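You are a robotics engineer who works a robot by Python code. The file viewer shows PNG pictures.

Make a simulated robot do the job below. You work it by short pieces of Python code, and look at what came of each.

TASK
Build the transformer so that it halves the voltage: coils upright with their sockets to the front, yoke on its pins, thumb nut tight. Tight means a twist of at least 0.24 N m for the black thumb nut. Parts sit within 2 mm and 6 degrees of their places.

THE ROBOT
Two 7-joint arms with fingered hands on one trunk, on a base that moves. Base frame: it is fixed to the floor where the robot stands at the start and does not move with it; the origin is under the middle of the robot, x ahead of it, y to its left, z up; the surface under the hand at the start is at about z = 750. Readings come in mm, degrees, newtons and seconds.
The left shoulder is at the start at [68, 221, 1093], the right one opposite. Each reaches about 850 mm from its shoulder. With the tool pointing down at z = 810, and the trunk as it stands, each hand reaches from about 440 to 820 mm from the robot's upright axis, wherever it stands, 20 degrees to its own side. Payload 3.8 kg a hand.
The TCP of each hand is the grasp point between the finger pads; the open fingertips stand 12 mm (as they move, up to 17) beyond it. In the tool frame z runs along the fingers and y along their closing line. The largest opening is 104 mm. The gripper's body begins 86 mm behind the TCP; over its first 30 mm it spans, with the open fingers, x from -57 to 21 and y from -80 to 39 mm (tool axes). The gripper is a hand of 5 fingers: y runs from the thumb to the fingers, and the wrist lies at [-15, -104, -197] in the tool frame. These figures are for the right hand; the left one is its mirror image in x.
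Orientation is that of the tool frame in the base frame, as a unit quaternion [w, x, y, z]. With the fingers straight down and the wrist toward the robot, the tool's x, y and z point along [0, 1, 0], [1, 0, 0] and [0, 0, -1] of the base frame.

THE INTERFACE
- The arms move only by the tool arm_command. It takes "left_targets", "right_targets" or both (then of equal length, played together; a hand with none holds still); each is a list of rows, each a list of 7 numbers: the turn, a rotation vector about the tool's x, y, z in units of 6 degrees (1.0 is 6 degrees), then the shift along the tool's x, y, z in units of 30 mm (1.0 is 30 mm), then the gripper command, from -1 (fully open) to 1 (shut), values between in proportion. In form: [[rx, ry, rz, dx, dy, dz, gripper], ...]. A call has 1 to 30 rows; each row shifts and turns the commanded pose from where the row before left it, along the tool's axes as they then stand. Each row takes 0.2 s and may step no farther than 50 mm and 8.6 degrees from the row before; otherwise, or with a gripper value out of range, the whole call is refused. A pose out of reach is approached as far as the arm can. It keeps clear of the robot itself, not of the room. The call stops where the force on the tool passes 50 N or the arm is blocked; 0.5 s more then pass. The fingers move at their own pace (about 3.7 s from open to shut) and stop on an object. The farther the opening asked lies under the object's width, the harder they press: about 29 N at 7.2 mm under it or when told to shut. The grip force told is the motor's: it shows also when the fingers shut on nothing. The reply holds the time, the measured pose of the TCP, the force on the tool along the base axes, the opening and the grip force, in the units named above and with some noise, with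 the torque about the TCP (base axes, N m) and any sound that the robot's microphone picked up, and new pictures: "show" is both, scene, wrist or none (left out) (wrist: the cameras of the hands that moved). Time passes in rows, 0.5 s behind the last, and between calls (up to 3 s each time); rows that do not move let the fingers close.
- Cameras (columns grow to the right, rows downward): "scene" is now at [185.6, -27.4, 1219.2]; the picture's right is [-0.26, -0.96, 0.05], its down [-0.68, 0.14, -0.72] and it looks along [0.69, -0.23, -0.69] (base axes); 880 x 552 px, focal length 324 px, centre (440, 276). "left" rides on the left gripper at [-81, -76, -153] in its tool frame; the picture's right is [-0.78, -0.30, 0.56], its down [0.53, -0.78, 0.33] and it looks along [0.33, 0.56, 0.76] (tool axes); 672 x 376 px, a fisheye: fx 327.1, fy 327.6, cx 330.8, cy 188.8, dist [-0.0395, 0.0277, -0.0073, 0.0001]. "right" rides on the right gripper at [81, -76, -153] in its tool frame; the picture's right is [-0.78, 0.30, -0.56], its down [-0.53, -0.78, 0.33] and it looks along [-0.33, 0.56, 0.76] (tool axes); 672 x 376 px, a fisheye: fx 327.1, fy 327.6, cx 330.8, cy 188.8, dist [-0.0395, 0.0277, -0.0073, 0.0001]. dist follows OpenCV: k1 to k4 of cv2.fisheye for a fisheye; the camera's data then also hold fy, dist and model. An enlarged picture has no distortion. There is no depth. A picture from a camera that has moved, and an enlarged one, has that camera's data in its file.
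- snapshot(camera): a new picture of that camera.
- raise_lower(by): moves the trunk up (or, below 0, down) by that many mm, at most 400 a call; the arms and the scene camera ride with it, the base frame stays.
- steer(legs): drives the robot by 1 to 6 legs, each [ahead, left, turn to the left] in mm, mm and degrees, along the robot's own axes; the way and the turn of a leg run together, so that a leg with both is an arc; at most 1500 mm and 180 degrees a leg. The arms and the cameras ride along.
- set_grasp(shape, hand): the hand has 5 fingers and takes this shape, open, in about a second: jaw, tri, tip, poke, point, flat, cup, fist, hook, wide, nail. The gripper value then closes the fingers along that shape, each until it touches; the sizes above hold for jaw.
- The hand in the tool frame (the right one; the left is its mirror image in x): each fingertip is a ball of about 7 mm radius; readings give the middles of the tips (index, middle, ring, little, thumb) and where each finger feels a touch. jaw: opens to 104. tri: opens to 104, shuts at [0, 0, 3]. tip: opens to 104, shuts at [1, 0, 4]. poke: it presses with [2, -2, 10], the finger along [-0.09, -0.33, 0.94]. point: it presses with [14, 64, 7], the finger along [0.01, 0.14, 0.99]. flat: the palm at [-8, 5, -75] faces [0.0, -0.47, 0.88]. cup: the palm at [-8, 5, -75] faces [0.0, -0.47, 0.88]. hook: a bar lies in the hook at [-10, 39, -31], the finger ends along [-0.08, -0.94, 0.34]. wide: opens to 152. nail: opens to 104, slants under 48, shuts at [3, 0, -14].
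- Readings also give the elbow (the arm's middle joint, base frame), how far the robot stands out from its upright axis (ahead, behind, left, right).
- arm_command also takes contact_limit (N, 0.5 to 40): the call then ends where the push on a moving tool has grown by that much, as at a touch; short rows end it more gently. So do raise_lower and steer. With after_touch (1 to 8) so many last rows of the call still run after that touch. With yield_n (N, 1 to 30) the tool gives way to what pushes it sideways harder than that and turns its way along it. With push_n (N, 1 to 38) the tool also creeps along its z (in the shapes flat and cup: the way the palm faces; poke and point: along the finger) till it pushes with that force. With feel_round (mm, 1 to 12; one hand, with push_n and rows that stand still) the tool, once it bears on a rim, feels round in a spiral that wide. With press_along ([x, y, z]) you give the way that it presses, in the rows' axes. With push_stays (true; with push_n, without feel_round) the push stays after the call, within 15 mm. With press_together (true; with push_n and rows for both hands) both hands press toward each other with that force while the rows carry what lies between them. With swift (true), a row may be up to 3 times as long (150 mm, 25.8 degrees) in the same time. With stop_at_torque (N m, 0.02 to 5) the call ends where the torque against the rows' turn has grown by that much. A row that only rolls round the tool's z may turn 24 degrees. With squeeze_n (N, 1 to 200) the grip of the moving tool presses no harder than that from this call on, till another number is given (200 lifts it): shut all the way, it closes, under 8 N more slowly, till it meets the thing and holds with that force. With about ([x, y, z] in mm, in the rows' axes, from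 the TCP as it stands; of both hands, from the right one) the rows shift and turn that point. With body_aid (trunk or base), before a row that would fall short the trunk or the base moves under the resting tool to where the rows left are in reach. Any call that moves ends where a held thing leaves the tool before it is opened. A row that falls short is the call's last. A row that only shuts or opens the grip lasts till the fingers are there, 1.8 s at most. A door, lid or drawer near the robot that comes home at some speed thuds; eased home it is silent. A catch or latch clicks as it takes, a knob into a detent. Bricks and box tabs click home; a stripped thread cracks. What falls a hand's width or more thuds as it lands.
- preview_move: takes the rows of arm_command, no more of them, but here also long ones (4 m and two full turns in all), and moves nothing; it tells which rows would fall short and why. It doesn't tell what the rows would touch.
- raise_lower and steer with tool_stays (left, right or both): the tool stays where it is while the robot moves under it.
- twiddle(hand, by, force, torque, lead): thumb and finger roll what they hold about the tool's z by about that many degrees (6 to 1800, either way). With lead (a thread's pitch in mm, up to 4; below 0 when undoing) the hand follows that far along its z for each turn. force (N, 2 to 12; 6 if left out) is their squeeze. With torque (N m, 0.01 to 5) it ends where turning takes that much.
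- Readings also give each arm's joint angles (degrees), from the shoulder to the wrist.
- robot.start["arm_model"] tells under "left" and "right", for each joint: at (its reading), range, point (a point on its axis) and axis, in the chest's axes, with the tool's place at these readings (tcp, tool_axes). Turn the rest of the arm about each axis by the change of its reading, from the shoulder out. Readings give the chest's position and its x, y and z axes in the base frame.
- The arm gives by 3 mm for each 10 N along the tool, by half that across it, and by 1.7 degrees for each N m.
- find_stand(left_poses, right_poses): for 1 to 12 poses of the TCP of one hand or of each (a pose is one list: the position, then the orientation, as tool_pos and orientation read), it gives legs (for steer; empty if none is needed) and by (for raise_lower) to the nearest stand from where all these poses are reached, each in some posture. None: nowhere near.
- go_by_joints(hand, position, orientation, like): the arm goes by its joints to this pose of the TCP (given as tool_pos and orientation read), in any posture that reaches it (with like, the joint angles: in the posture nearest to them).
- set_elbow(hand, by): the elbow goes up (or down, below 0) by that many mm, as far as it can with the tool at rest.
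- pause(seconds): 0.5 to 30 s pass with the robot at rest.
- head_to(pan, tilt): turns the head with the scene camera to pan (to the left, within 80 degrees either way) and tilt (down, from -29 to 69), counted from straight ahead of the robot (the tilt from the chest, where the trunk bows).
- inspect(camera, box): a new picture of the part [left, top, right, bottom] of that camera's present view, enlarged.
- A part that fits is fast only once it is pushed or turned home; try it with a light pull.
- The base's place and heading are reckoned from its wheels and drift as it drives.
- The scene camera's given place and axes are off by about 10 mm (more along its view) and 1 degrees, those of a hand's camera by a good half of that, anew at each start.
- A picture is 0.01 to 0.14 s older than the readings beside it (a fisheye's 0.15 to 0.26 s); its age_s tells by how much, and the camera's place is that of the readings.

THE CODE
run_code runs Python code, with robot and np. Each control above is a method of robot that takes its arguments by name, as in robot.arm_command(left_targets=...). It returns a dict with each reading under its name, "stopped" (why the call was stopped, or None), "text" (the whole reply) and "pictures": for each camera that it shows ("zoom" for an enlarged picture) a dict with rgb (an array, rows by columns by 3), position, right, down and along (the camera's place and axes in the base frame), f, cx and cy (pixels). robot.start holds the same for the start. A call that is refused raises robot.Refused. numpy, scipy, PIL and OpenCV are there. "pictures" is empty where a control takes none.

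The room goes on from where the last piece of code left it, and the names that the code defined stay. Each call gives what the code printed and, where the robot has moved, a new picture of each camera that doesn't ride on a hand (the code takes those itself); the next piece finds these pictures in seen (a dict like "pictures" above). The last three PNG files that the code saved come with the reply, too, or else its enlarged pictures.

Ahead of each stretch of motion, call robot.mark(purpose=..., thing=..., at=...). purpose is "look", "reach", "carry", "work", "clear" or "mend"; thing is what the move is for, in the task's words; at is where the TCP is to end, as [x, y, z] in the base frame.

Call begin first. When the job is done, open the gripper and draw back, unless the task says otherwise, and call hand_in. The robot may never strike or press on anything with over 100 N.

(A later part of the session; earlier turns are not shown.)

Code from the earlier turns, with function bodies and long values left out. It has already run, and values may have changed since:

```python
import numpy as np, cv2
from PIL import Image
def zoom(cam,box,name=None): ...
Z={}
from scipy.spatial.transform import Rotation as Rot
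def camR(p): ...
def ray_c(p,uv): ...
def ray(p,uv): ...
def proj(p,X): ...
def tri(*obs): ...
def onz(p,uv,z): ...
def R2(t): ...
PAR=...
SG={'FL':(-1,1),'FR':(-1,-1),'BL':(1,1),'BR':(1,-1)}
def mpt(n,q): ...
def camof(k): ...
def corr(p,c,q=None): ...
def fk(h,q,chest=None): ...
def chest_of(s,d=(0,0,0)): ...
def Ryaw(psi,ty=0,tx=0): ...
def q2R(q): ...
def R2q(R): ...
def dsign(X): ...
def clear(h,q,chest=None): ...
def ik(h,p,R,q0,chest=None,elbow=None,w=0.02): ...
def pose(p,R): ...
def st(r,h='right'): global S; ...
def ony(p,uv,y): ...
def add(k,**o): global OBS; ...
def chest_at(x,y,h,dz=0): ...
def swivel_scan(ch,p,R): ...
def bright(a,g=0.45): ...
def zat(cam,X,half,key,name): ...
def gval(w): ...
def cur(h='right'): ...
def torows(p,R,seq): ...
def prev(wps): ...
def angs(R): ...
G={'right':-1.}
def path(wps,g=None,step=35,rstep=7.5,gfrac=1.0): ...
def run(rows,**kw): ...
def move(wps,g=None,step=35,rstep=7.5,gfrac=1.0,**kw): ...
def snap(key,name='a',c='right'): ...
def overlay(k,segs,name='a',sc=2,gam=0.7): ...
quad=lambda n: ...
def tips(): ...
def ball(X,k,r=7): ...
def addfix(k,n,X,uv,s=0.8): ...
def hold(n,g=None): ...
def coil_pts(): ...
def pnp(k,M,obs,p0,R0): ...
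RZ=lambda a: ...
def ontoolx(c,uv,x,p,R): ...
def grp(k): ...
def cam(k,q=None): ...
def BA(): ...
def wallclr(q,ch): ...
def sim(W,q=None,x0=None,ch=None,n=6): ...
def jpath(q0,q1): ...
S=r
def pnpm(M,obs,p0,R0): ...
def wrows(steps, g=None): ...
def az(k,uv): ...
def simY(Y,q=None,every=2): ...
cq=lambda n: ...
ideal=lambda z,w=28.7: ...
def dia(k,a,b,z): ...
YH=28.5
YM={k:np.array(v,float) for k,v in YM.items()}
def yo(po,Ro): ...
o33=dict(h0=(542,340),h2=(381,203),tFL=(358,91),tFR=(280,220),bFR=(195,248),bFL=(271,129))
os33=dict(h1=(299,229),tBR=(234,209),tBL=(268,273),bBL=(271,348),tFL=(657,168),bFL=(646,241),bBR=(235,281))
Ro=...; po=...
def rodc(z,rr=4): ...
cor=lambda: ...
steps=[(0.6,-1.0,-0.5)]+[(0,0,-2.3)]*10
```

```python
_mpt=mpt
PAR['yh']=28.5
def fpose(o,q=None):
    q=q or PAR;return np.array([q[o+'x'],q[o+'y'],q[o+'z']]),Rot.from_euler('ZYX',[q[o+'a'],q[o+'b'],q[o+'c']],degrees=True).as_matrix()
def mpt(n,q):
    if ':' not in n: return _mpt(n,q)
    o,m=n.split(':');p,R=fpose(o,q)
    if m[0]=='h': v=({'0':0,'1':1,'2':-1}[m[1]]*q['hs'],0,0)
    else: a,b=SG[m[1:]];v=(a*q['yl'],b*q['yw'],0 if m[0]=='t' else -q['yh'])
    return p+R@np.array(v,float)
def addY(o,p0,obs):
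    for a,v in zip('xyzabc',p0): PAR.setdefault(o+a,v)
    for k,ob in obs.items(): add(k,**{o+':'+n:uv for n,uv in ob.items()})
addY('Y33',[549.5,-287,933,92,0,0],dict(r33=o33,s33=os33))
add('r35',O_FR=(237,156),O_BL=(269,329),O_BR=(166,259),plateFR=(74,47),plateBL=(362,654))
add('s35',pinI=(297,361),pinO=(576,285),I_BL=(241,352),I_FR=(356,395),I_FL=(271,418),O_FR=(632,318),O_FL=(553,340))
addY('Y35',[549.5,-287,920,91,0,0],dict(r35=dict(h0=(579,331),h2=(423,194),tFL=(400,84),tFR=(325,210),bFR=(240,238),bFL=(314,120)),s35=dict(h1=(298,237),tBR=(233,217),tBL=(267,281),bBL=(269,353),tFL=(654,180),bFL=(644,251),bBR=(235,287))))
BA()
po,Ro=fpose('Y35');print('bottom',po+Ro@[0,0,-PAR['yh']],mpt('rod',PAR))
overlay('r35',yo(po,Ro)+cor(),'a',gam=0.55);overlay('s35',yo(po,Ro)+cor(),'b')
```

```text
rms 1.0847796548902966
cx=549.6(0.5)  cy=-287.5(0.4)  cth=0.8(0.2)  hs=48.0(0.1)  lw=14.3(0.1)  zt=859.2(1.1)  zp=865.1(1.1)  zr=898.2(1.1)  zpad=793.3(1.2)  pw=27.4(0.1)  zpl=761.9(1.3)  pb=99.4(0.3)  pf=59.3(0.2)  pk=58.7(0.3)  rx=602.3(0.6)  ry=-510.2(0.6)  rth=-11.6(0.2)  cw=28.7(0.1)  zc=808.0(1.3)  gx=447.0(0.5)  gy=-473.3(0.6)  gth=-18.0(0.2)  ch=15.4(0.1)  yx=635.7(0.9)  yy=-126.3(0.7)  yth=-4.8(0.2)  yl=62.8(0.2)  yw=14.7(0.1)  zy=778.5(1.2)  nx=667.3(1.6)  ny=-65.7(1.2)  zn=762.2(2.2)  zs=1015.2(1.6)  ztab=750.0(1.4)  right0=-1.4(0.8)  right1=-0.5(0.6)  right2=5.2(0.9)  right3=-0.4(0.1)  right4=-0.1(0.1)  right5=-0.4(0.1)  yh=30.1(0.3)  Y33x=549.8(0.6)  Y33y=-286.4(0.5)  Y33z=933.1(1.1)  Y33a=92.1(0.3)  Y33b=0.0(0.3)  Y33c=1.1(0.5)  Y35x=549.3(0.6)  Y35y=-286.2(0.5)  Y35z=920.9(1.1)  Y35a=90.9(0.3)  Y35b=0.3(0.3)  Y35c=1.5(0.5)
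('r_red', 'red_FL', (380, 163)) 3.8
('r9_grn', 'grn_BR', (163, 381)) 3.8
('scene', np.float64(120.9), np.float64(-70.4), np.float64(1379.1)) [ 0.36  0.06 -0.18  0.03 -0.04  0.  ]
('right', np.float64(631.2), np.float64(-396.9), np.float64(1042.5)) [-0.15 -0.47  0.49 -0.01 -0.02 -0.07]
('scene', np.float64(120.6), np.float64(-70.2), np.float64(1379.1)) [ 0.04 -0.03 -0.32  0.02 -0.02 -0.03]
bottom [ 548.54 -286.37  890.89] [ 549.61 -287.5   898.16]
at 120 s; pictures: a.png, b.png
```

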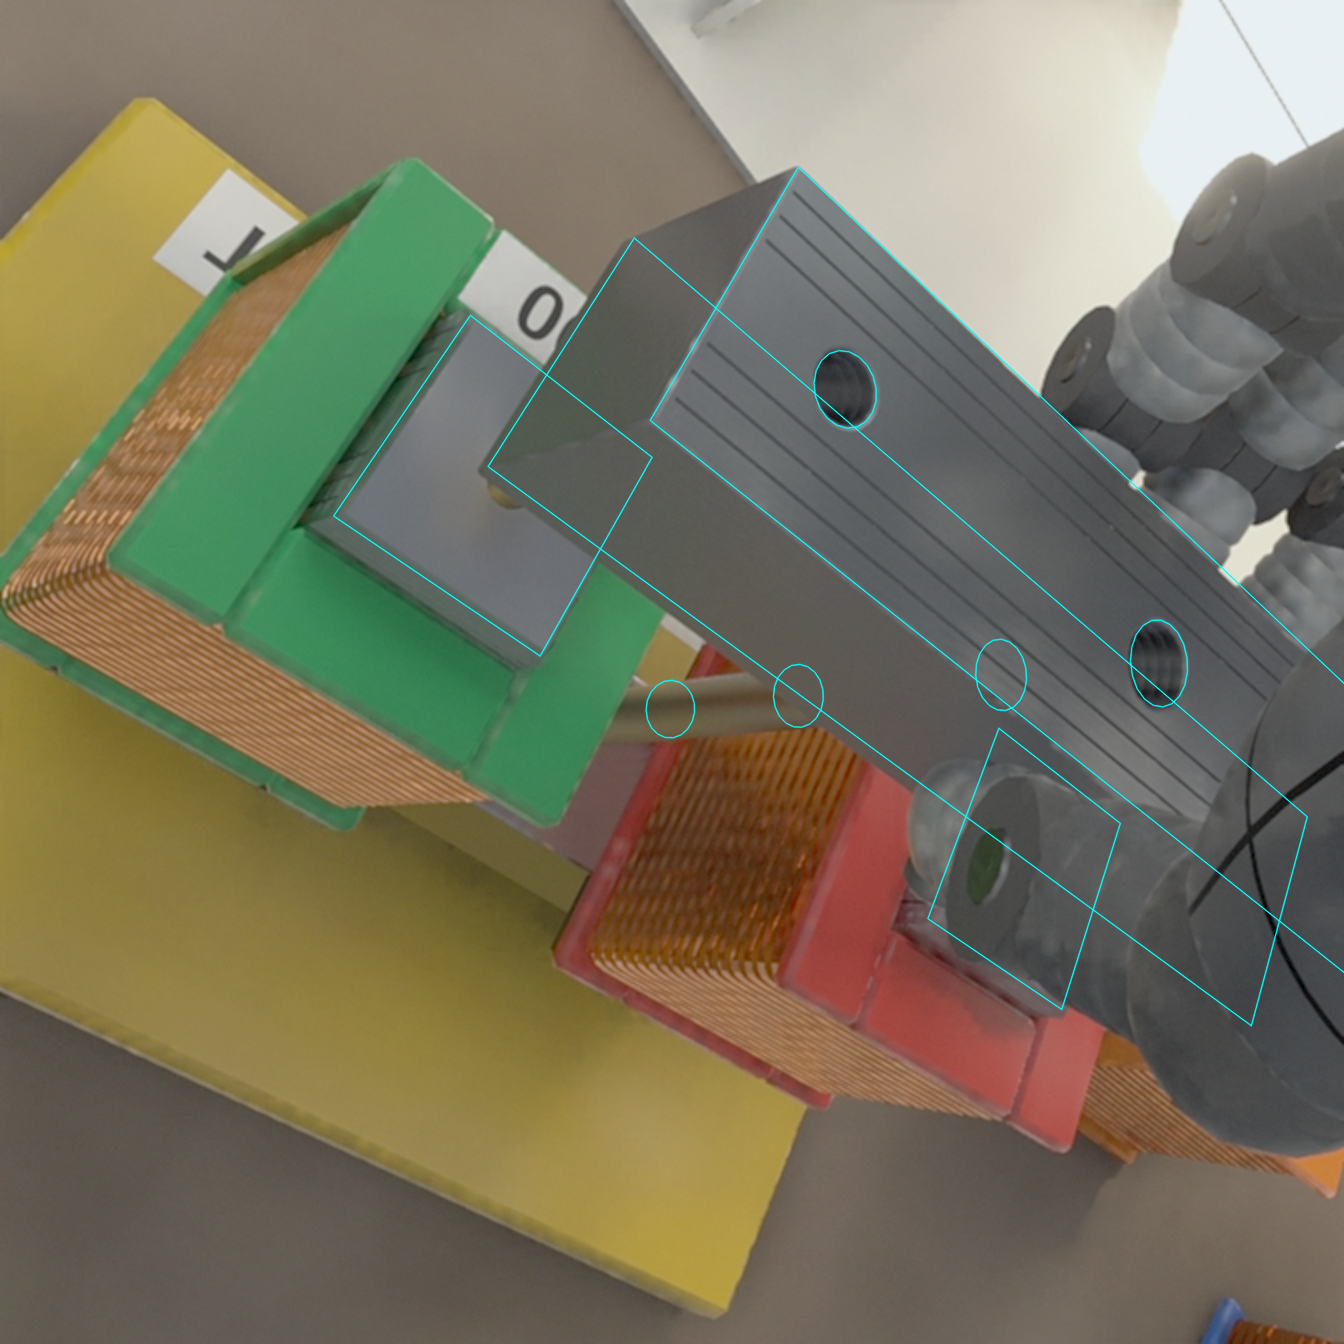

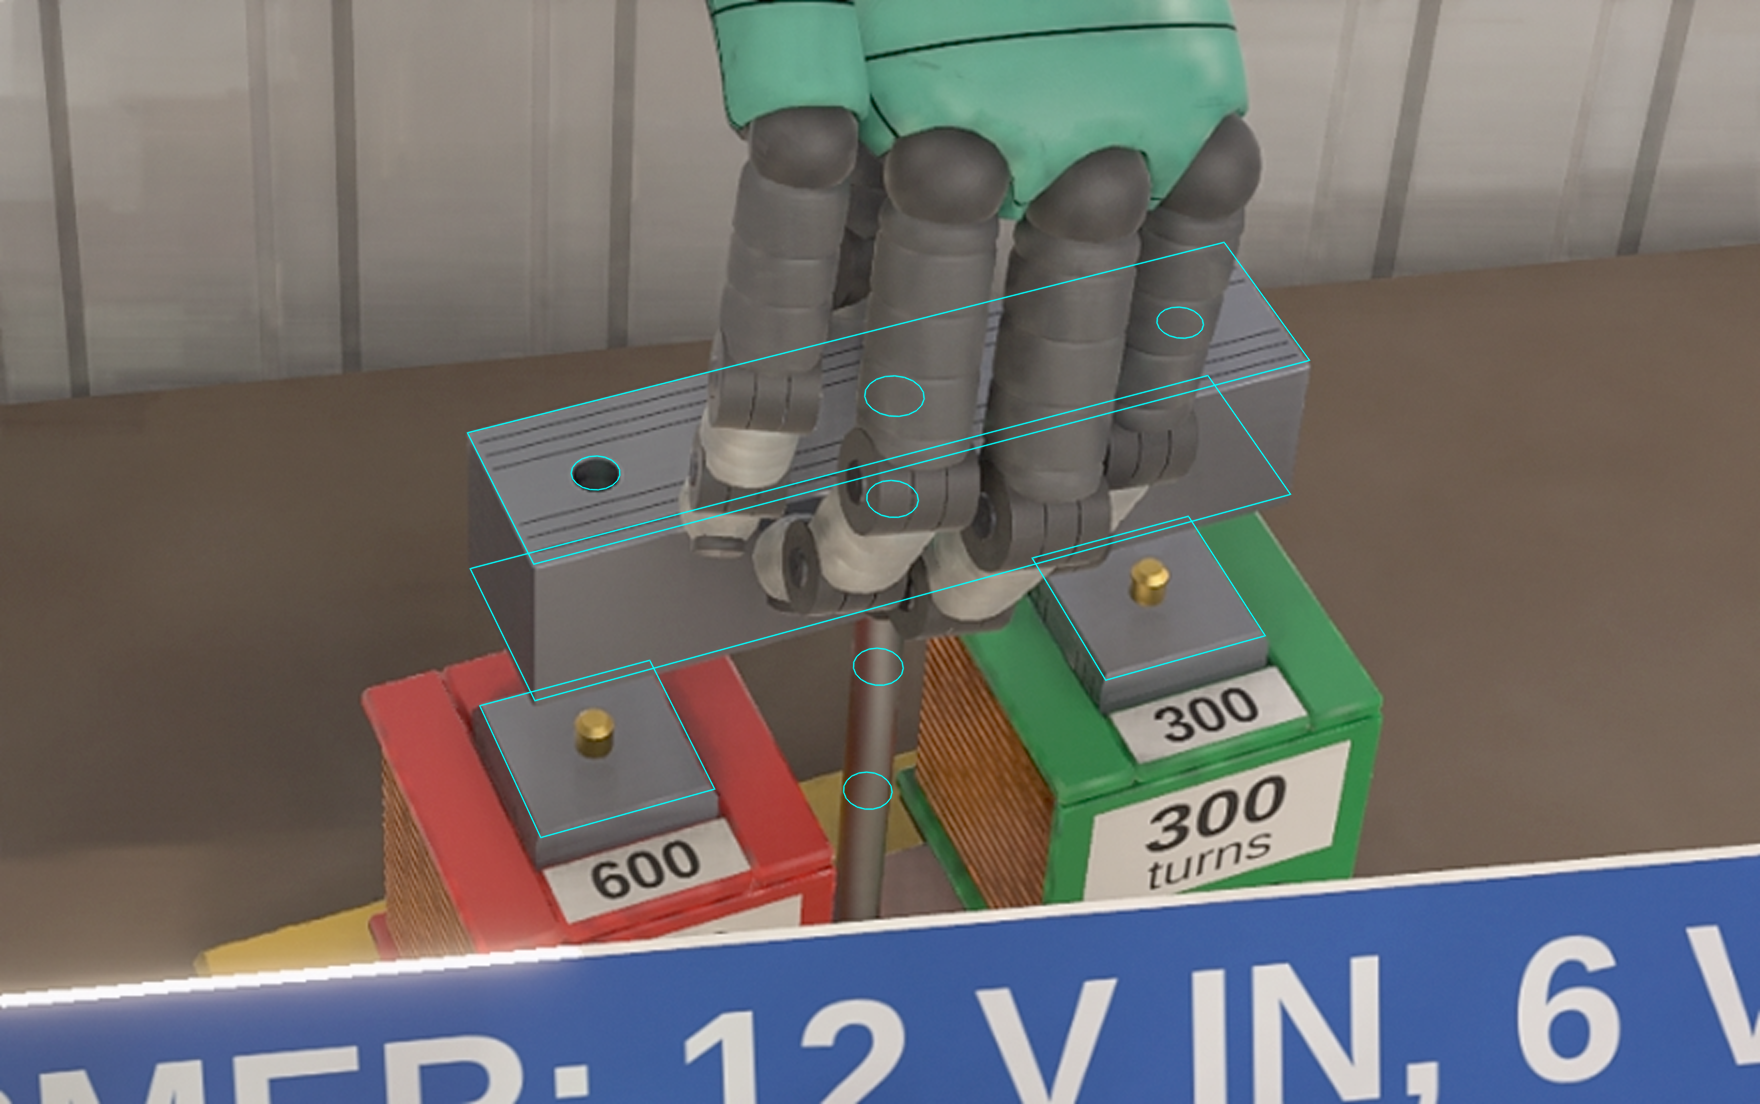

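```python
YH=29.5
steps=[(0.3,-0.5,0.8),(0.3,-0.7,0)]+[(0,0,-1.2)]*3+[(0,0,-2.3)]*8
r=run(wrows(steps)+hold(2),contact_limit=6)
zat('right',(549,-305,870),110,'r36','b');zat('scene',(549,-288,885),40,'s36','c')
```

```text
t 122.7 stop None | pos [551.0, -290.9, 883.6] yaw -177.5 z [-0.01  0.2  -0.98] F [-0.3, 2.8, -7.2] M [-0.03, 0.02, 0.04] w 21.7 28.1
  q [89.2, 41.1, -123.0, 45.7, -49.3, 98.6, 4.7] elbow [357.5, -358.5, 1218.1] chest [-3.9, -42.5, 1250.8] [0.968, 0.2459, -0.0504] base [12.7, -38.2, 14.5]
  clr {'up': 147, 'fore': 139, 'wr': 184, 'hand': 124, 'cam': 251, 'fing': 138, 'th': 216}
  * left_mean force [0.21, -0.55, -0.49]
  * right_mean force [-0.64, 2.97, -7.24]
  * right_touch [[6.4, 14.1, 3.5], [-11.0, 13.6, 4.0], [-27.3, 13.6, -0.3], None, [0.1, -15.8, 1.9]]
  * right joints allow a turn about the tool's z of [140.0, -190.0]
  * stops so far 2
at 123 s; pictures: scene, b.png, c.png
```

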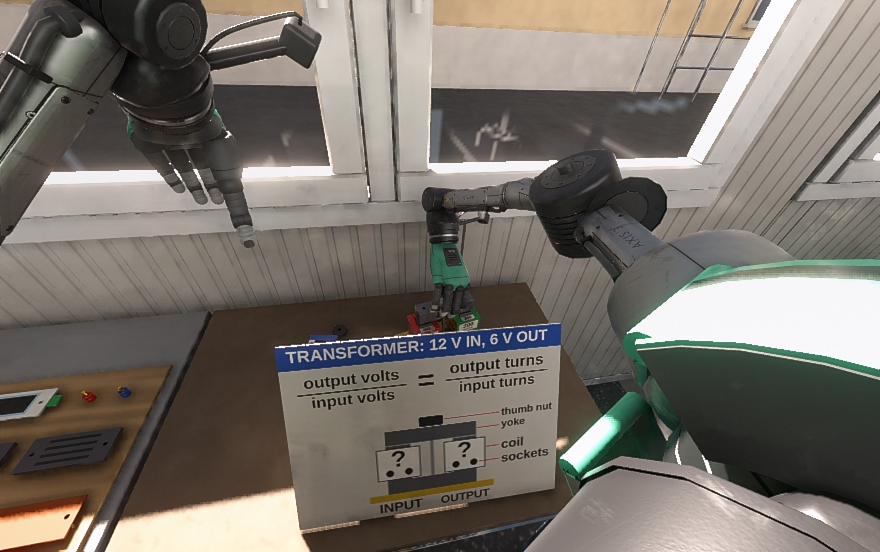

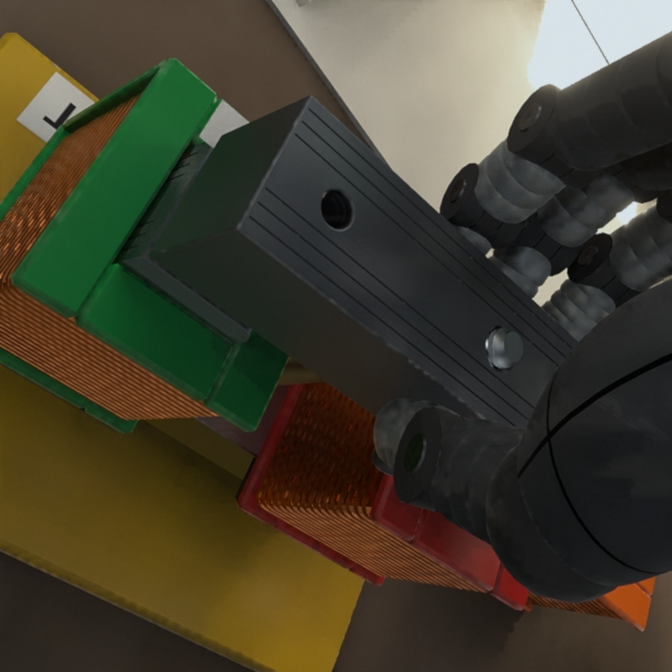

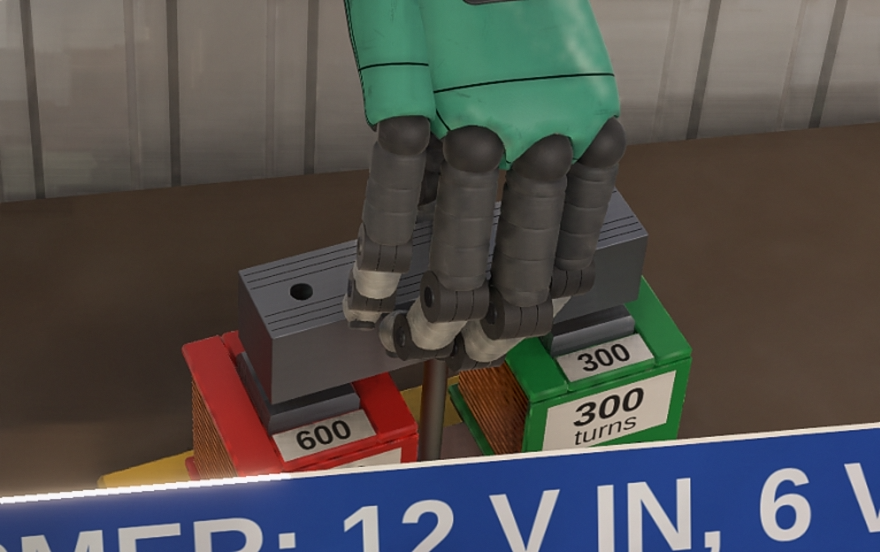

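```python
steps=[(-0.3,0.9,-0.5)]+[(0,0,-1.0)]*12
r=run(wrows(steps)+hold(2),contact_limit=9)
zat('right',(549,-305,870),110,'r37','b');zat('scene',(549,-288,875),36,'s37','c')
```

```text
t 125.7 stop stopped in row 12 (right hand): the force on the tool changed by as much as was asked; the commanded pose now lies on the row's line, as far along as the tool got | pos [548.3, -291.2, 878.6] yaw -177.5 z [-0.01  0.2  -0.98] F [-1.7, -0.2, -6.4] M [0.02, 0.0, 0.01] w 22.1 28.4
  q [88.1, 40.4, -122.8, 44.7, -49.3, 98.3, 4.3] elbow [359.8, -352.5, 1212.9] chest [-4.2, -42.8, 1250.7] [0.968, 0.246, -0.0501] base [12.7, -38.2, 14.5]
  clr {'up': 142, 'fore': 134, 'wr': 183, 'hand': 125, 'cam': 250, 'fing': 140, 'th': 217}
  * right_touch [[5.9, 14.5, 3.6], [-9.5, 14.4, 3.1], [-28.2, 12.7, -0.2], None, [0.2, -15.7, 2.1]]
  * right joints allow a turn about the tool's z of [140.0, -190.0]
  * stops so far 2
  * stopped in row 12 (right hand) the force on the tool changed by as much as was asked; the commanded pose now lies on the row's line, as far along as the tool got
at 126 s; pictures: scene, b.png, c.png
```

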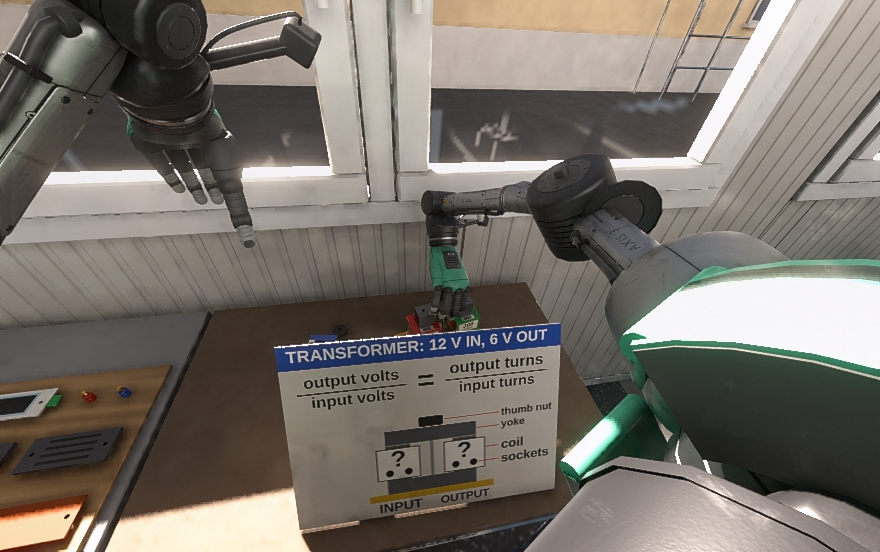

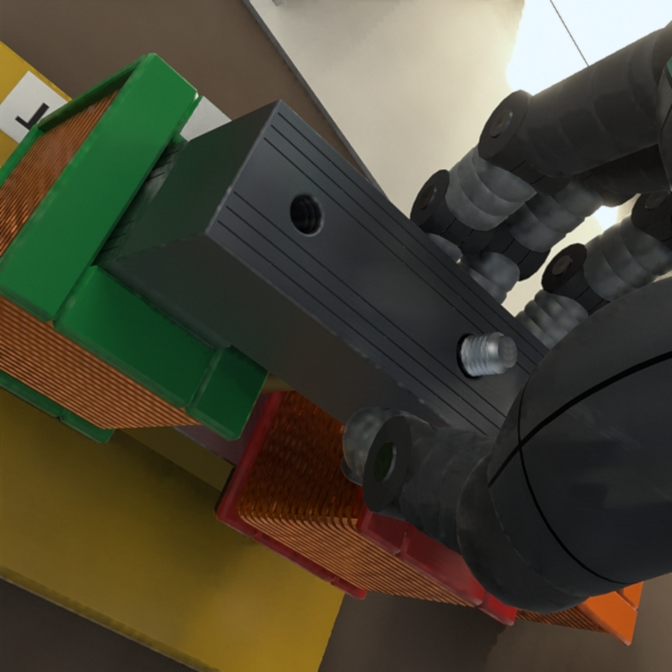

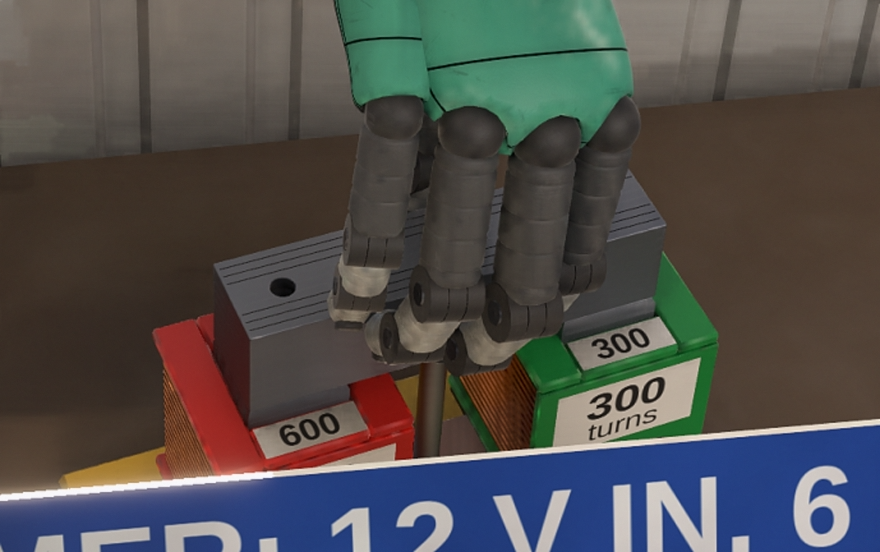

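```python
cn=cam('r29n')
for top,bot in [((252,392),(197,399)),((246,292),(192,307)),((273,440),(217,443))]:
    B=onz(cn,bot,750);o,d=ray(cn,top);t=(B[:2]-o[:2])@d[:2]/(d[:2]@d[:2]);print(B,o+d*t)
pn=np.array([PAR['nx'],PAR['ny'],762])
W=[((549,-291,925),181,-12),((610,-170,895),105,-5),(pn+[0,0,40],45),(pn,45),(pn+[0,0,70],45),((590,-220,925),75),((549,-288,925),90),((549,-288,897),90),((549,-288,897),45),((549,-288,897),10),((549,-288,897),90),((549,-288,897),150)]
sim(W);prev(W)
```

```text
[655.63 -77.17 750.  ] [655.96 -77.6  759.26]
[650.98 -68.   750.  ] [650.92 -67.94 759.4 ]
[660.02 -80.34 750.  ] [660.54 -81.05 759.3 ]
((549, -291, 925), 181, -12) [  95.   45. -123.   52.  -49.  101.    9.] err 0.0 elb [ 353. -375. 1240.] sign 116 hand wall 53
((610, -170, 895), 105, -5) [  92.   44. -121.   59.  -31.   59.   77.] err 0.0 elb [ 354. -372. 1232.] sign 121 cam wall 50
(array([667.34, -65.67, 802.  ]), 45) [  89.   22. -142.   53.  -20.   13.  137.] err 0.0 elb [ 379. -267. 1209.] sign 90 fore wall 88
(array([667.34, -65.67, 762.  ]), 45) [  80.   19. -136.   43.  -19.   15.  132.] err 0.0 elb [ 370. -256. 1165.] sign 56 fore wall 133
(array([667.34, -65.67, 832.  ]), 45) [  96.   22. -146.   59.  -19.   13.  140.] err 0.0 elb [ 381. -272. 1238.] sign 67 cam wall 133
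((590, -220, 925), 75) [ 111.   58. -139.   81.  -30.   40.  105.] err 0.0 elb [ 311. -435. 1282.] sign 85 cam wall 126
((549, -288, 925), 90) [ 112.   67. -139.   80.  -33.   56.   87.] err 0.0 elb [ 281. -468. 1272.] sign 100 cam wall 126
((549, -288, 897), 90) [ 107.   65. -138.   78.  -30.   53.   83.] err 0.0 elb [ 289. -461. 1262.] sign 89 cam wall 127
((549, -288, 897), 45) [ 120.   78. -147.  100.  -72.   24.  154.] err 0.0 elb [ 233. -502. 1261.] sign 44 cam wall 140
((549, -288, 897), 10) [ 117.   80. -147.   97.  -68.   18.  172.] err 58.9 elb [ 228. -505. 1254.] sign 42 cam wall 205
((549, -288, 897), 90) [  99.   68. -126.   78.  -37.   55.   87.] err 32.1 elb [ 282. -468. 1246.] sign 45 cam wall 127
((549, -288, 897), 150) [  92.   45. -123.   51.  -42.   92.   39.] err 0.0 elb [ 351. -378. 1229.] sign 105 hand wall 57
right hand would fall short: row 10 (row 10: joint 3, 7 at its end (1 is at the shoulder); short by 2.0 mm and 28.0 degrees; another posture of the arm reaches the last pose; with body_aid the robot looks for a place from which the rows are in reach)
right fingertips at the last pose, as now bent (base frame): [[531.0, -284.0, 892.0], [539.0, -270.0, 893.0], [548.0, -254.0, 896.0], [556.0, -242.0, 908.0], [568.0, -298.0, 894.0]]
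at 126 s; pictures: scene
```

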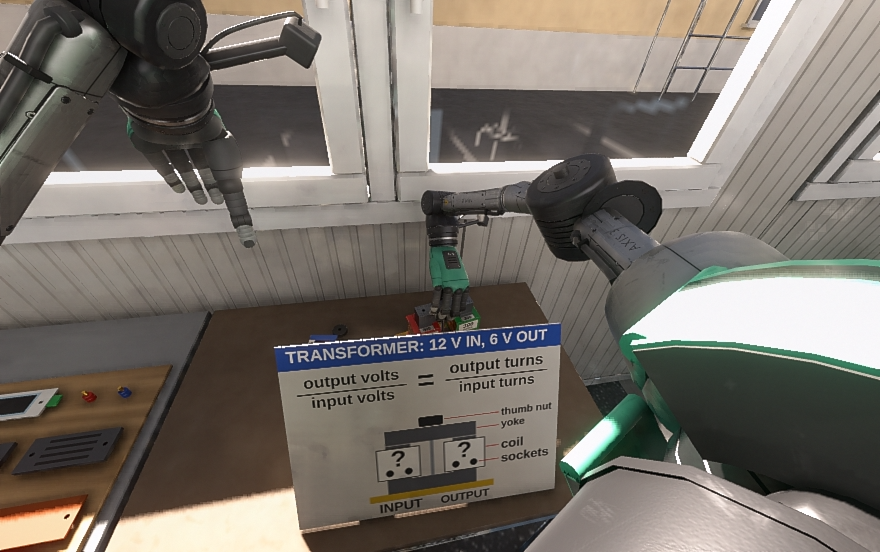

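```python
robot.mark(purpose='clear',thing='yoke',at=[556,-275,935])
p,R=cur()
rows0=wrows([(0,0,-1.5)])+hold(1,gval(56));G['right']=gval(56)
rows,Y=path([((p[0],p[1],915),181,-11),((556,-275,935),170,-9)],step=20)
r=run(rows0+rows)
robot.mark(purpose='reach',thing='thumb nut',at=[667,-66,761])
r=robot.set_grasp(shape='tip',hand='right');st(r);G['right']=-1.
zat('right',(549,-290,870),115,'r38','b');zat('scene',(549,-288,870),34,'s38','c')
pn=np.array([PAR['nx']+1,PAR['ny']+0.5,790])
r=move([((610,-170,895),105,-4),(pn+[-3,-5,30],52),(pn,50)],g=gval(54),rstep=8.2,step=30);print(S['right_fingertips'])
zat('right',(668,-65,770),85,'r39','a')
```

```text
t 129.3 stop None | pos [556.6, -273.5, 931.0] yaw 169.9 z [ 0.03  0.15 -0.99] F [0.6, 0.2, 0.6] M [-0.02, -0.03, -0.02] w 55.0 0.1
  q [94.9, 44.7, -120.9, 52.1, -46.6, 98.3, 21.6] elbow [354.1, -373.0, 1240.8] chest [-5.0, -43.5, 1251.2] [0.968, 0.246, -0.0498] base [12.7, -38.2, 14.5]
  clr {'up': 171, 'fore': 166, 'wr': 189, 'hand': 118, 'cam': 236, 'fing': 123, 'th': 210}
  * right joints allow a turn about the tool's z of [120.0, -210.0]
  * stops so far 2
t 130.2 stop None | pos [556.9, -273.4, 931.3] yaw 169.9 z [ 0.03  0.15 -0.99] F [-1.0, -0.8, 0.0] M [-0.01, 0.01, -0.01] w 91.1 0.1
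  q [94.9, 44.7, -120.9, 52.1, -46.6, 98.3, 21.6] elbow [353.5, -371.8, 1241.5] chest [-4.9, -43.5, 1251.2] [0.968, 0.246, -0.0498] base [12.7, -38.2, 14.5]
  clr {'up': 171, 'fore': 166, 'wr': 189, 'hand': 118, 'cam': 236, 'fing': 123, 'th': 210}
  * stops so far 2
t 134.5 stop None | pos [667.9, -64.8, 792.4] yaw 49.9 z [-0.  0. -1.] F [-0.2, -0.1, 0.1] M [-0.02, -0.01, -0.03] w 53.1 0.0
  q [83.4, 23.0, -132.4, 47.1, -25.4, 19.2, 131.1] elbow [372.6, -272.4, 1184.4] chest [-4.9, -43.4, 1251.1] [0.968, 0.246, -0.0499] base [12.7, -38.2, 14.5]
  clr {'up': 113, 'fore': 79, 'wr': 165, 'hand': 216, 'cam': 106, 'fing': 331, 'th': 248}
  * right joints allow a turn about the tool's z of [10.0, -20.0]
  * stops so far 2
[[-0.6, 33.5, 3.4], [-8.9, -3.5, -47.3], [-25.0, -7.7, -54.8], [-36.9, -7.9, -61.8], [-0.4, -34.5, 2.2]]
at 134 s; pictures: scene, b.png, c.png, a.png
```

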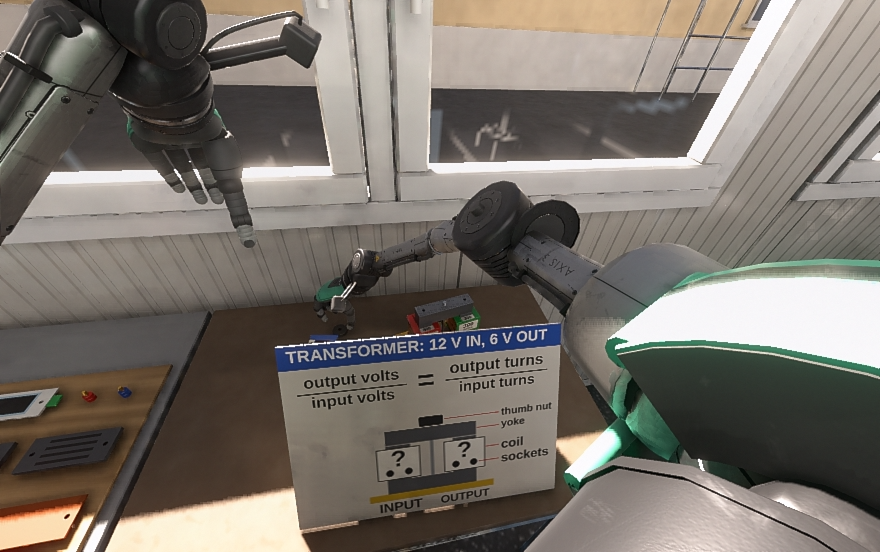

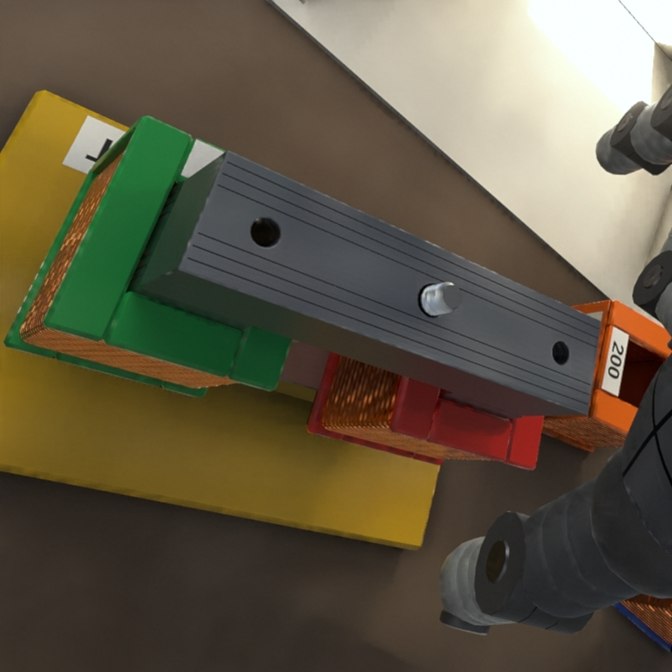

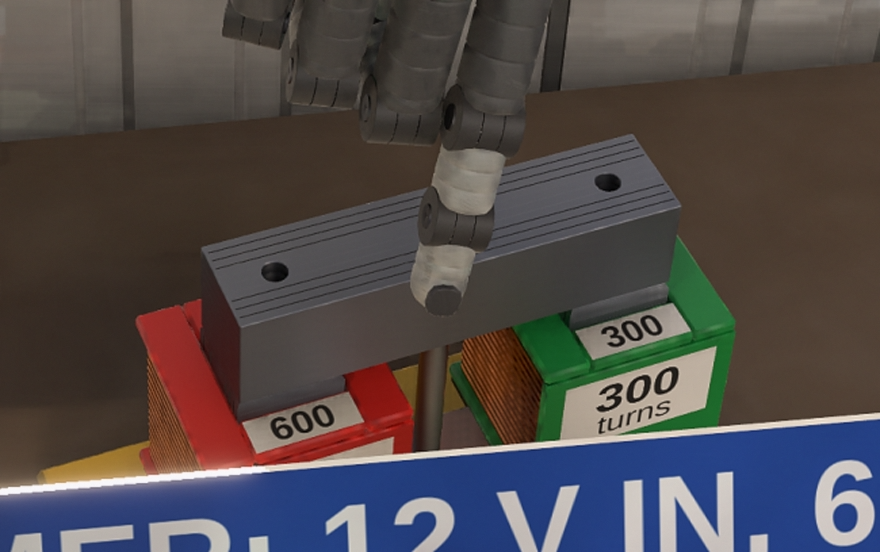

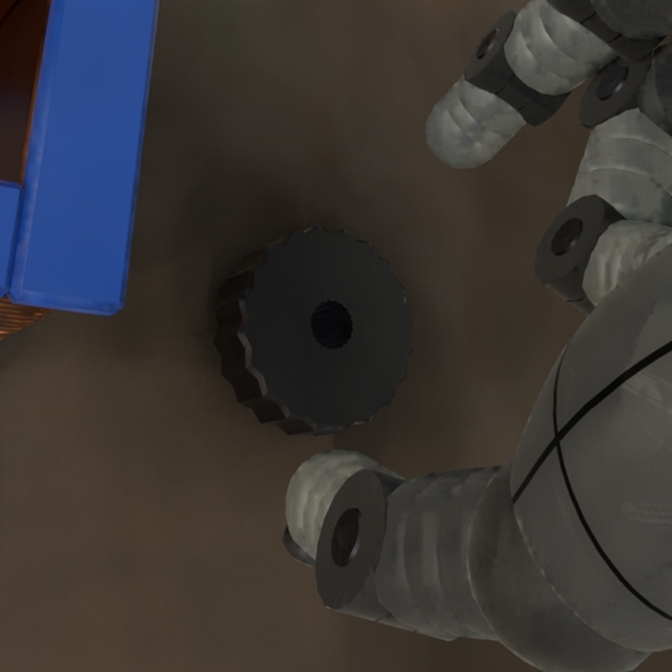

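```python
add('r39',nut=(332,324));add('r38',plateFR=(43,89),plateBL=(422,545),rod=(451,297))
addY('Y38',[549.5,-287.5,889,91,0,0],dict(r38=dict(h2=(265,232),h1=(561,352),tFL=(227,150),tFR=(181,269),tBL=(602,322),tBR=(588,414)),s38=dict(h1=(274,271),h2=(608,182),tBR=(202,247),tBL=(241,324),bBL=(238,406),tFL=(681,205),tFR=(633,134),bFL=(668,286))))
BA()
p,R=cur()
for z in (759,760,762): print(z,onz(cam('r39'),(332,324),z),R.T@(onz(cam('r39'),(332,324),z)-p))
def circ(c,rr,n=36): return [np.array(c)+[rr*np.cos(t),rr*np.sin(t),0] for t in np.linspace(0,2*np.pi,n)]
nc=onz(cam('r39'),(332,324),760);T=tips()
overlay('r39',[circ(nc,17.5),circ(nc,4.2),circ(nc-[0,0,10],18),ball(T[0],'r39'),ball(T[4],'r39')],'a',gam=0.5)
```

```text
rms 1.0783256112914898
cx=549.8(0.5)  cy=-287.5(0.4)  cth=0.8(0.1)  hs=47.9(0.1)  lw=14.3(0.1)  zt=859.2(1.1)  zp=865.1(1.1)  zr=898.2(1.1)  zpad=793.4(1.2)  pw=27.4(0.1)  zpl=761.9(1.3)  pb=99.3(0.3)  pf=59.3(0.2)  pk=58.6(0.3)  rx=602.3(0.6)  ry=-510.2(0.6)  rth=-11.7(0.2)  cw=28.7(0.1)  zc=808.1(1.2)  gx=447.1(0.5)  gy=-473.2(0.6)  gth=-18.0(0.2)  ch=15.3(0.1)  yx=635.9(0.8)  yy=-126.6(0.6)  yth=-4.9(0.2)  yl=62.7(0.2)  yw=14.7(0.1)  zy=778.6(1.2)  nx=667.4(1.4)  ny=-66.1(1.0)  zn=762.6(2.1)  zs=1015.0(1.6)  ztab=750.0(1.4)  right0=-1.6(0.8)  right1=-0.7(0.6)  right2=5.3(0.8)  right3=-0.4(0.1)  right4=-0.1(0.1)  right5=-0.3(0.1)  yh=30.3(0.3)  Y33x=550.0(0.6)  Y33y=-286.5(0.5)  Y33z=933.2(1.1)  Y33a=92.0(0.3)  Y33b=0.0(0.3)  Y33c=1.1(0.5)  Y35x=549.5(0.5)  Y35y=-286.3(0.5)  Y35z=921.0(1.1)  Y35a=90.9(0.3)  Y35b=0.3(0.3)  Y35c=1.4(0.5)  Y38x=550.1(0.7)  Y38y=-288.2(0.7)  Y38z=890.5(1.5)  Y38a=91.1(0.2)  Y38b=-0.2(0.3)  Y38c=0.8(0.8)
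('r_red', 'red_FL', (380, 163)) 3.8
('r9_grn', 'grn_BR', (163, 381)) 3.8
('right', np.float64(556.7), np.float64(-72.9), np.float64(946.2)) [-0.7  -0.31  0.02  0.03 -0.06  0.02]
('right', np.float64(613.7), np.float64(-390.1), np.float64(1070.7)) [-0.25 -0.96 -0.12 -0.03  0.02 -0.03]
('scene', np.float64(120.0), np.float64(-69.9), np.float64(1379.2)) [ 0.09 -0.05  0.57  0.06  0.02 -0.01]
759 [669.7  -66.09 759.  ] [-2.35  0.16 33.39]
760 [669.09 -66.11 760.  ] [-1.9  -0.25 32.39]
762 [667.86 -66.16 762.  ] [-0.98 -1.08 30.4 ]
at 134 s; pictures: a.png
```

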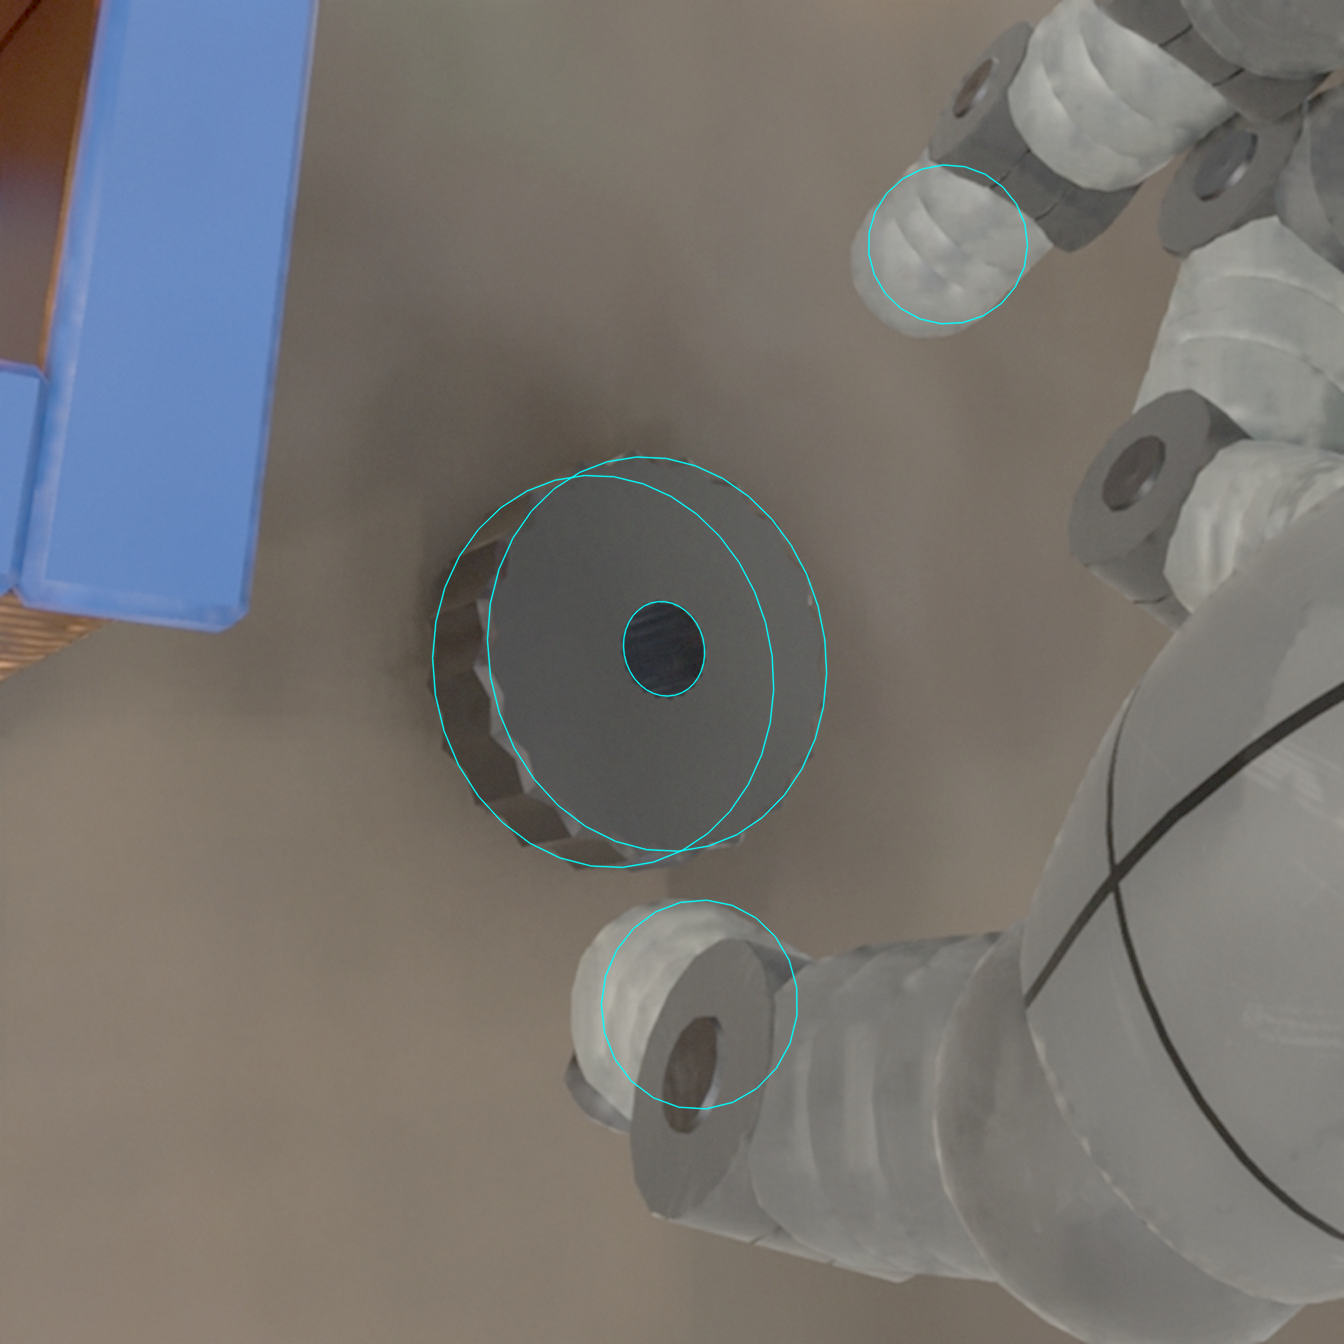

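```python
d=R@[-2.6,0,0]
steps=[(d[0]/2,d[1]/2,-4.5)]*2+[(0,0,-4.5)]*4+[(0,0,-1.1)]*9
r=run(wrows(steps,g=gval(50)),contact_limit=2.5);print(S['right_fingertips'])
zat('right',(668,-65,760),80,'r40',None)
def toolcam(k):
    # camera model in the tool frame, free of the noise of the pose readings
    o=dict(Z[k]);o['position']=np.array([80.6,-76.4,-153.5]);o['right']=np.array([-0.7765,0.2958,-0.5564]);o['down']=np.array([-0.5344,-0.7769,0.3328]);o['along']=np.array([-0.3338,0.5558,0.7613])
    return corr(o,'right')
Image.fromarray(bright(Z['r40']['rgb'],.5)).resize((1344,1344),Image.BICUBIC).save('a.png')
tc=toolcam('r40');print([2*proj(tc,S['right_fingertips'][i]) for i in (0,4)],2*proj(tc,(0,0,0)))
```

```text
t 137.2 stop stopped in row 11 (right hand): the force on the tool changed by as much as was asked; the commanded pose now lies on the row's line, as far along as the tool got | pos [669.6, -69.1, 761.7] yaw 49.9 z [-0.  0. -1.] F [-0.1, 0.0, 0.8] M [-0.03, 0.02, 0.0] w 49.8 0.1
  q [75.9, 19.9, -126.9, 36.5, -24.0, 22.3, 124.9] elbow [363.8, -258.3, 1149.6] chest [-5.1, -43.4, 1251.1] [0.968, 0.246, -0.0497] base [12.7, -38.2, 14.5]
  clr {'up': 79, 'fore': 50, 'wr': 174, 'hand': 232, 'cam': 123, 'fing': 348, 'th': 266}
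  * right_touch [None, None, None, None, [3.3, -37.9, 11.4]]
  * right joints allow a turn about the tool's z of [10.0, -10.0]
  * stops so far 2
  * stopped in row 11 (right hand) the force on the tool changed by as much as was asked; the commanded pose now lies on the row's line, as far along as the tool got
[[0.2, 31.5, 3.9], [-8.9, -3.5, -47.3], [-25.0, -7.7, -54.8], [-36.9, -7.9, -61.8], [0.6, -33.3, 3.0]]
[array([795.31, 326.68]), array([ 525.35, 1115.73])] [708.21 665.23]
at 137 s; pictures: scene, a.png
```

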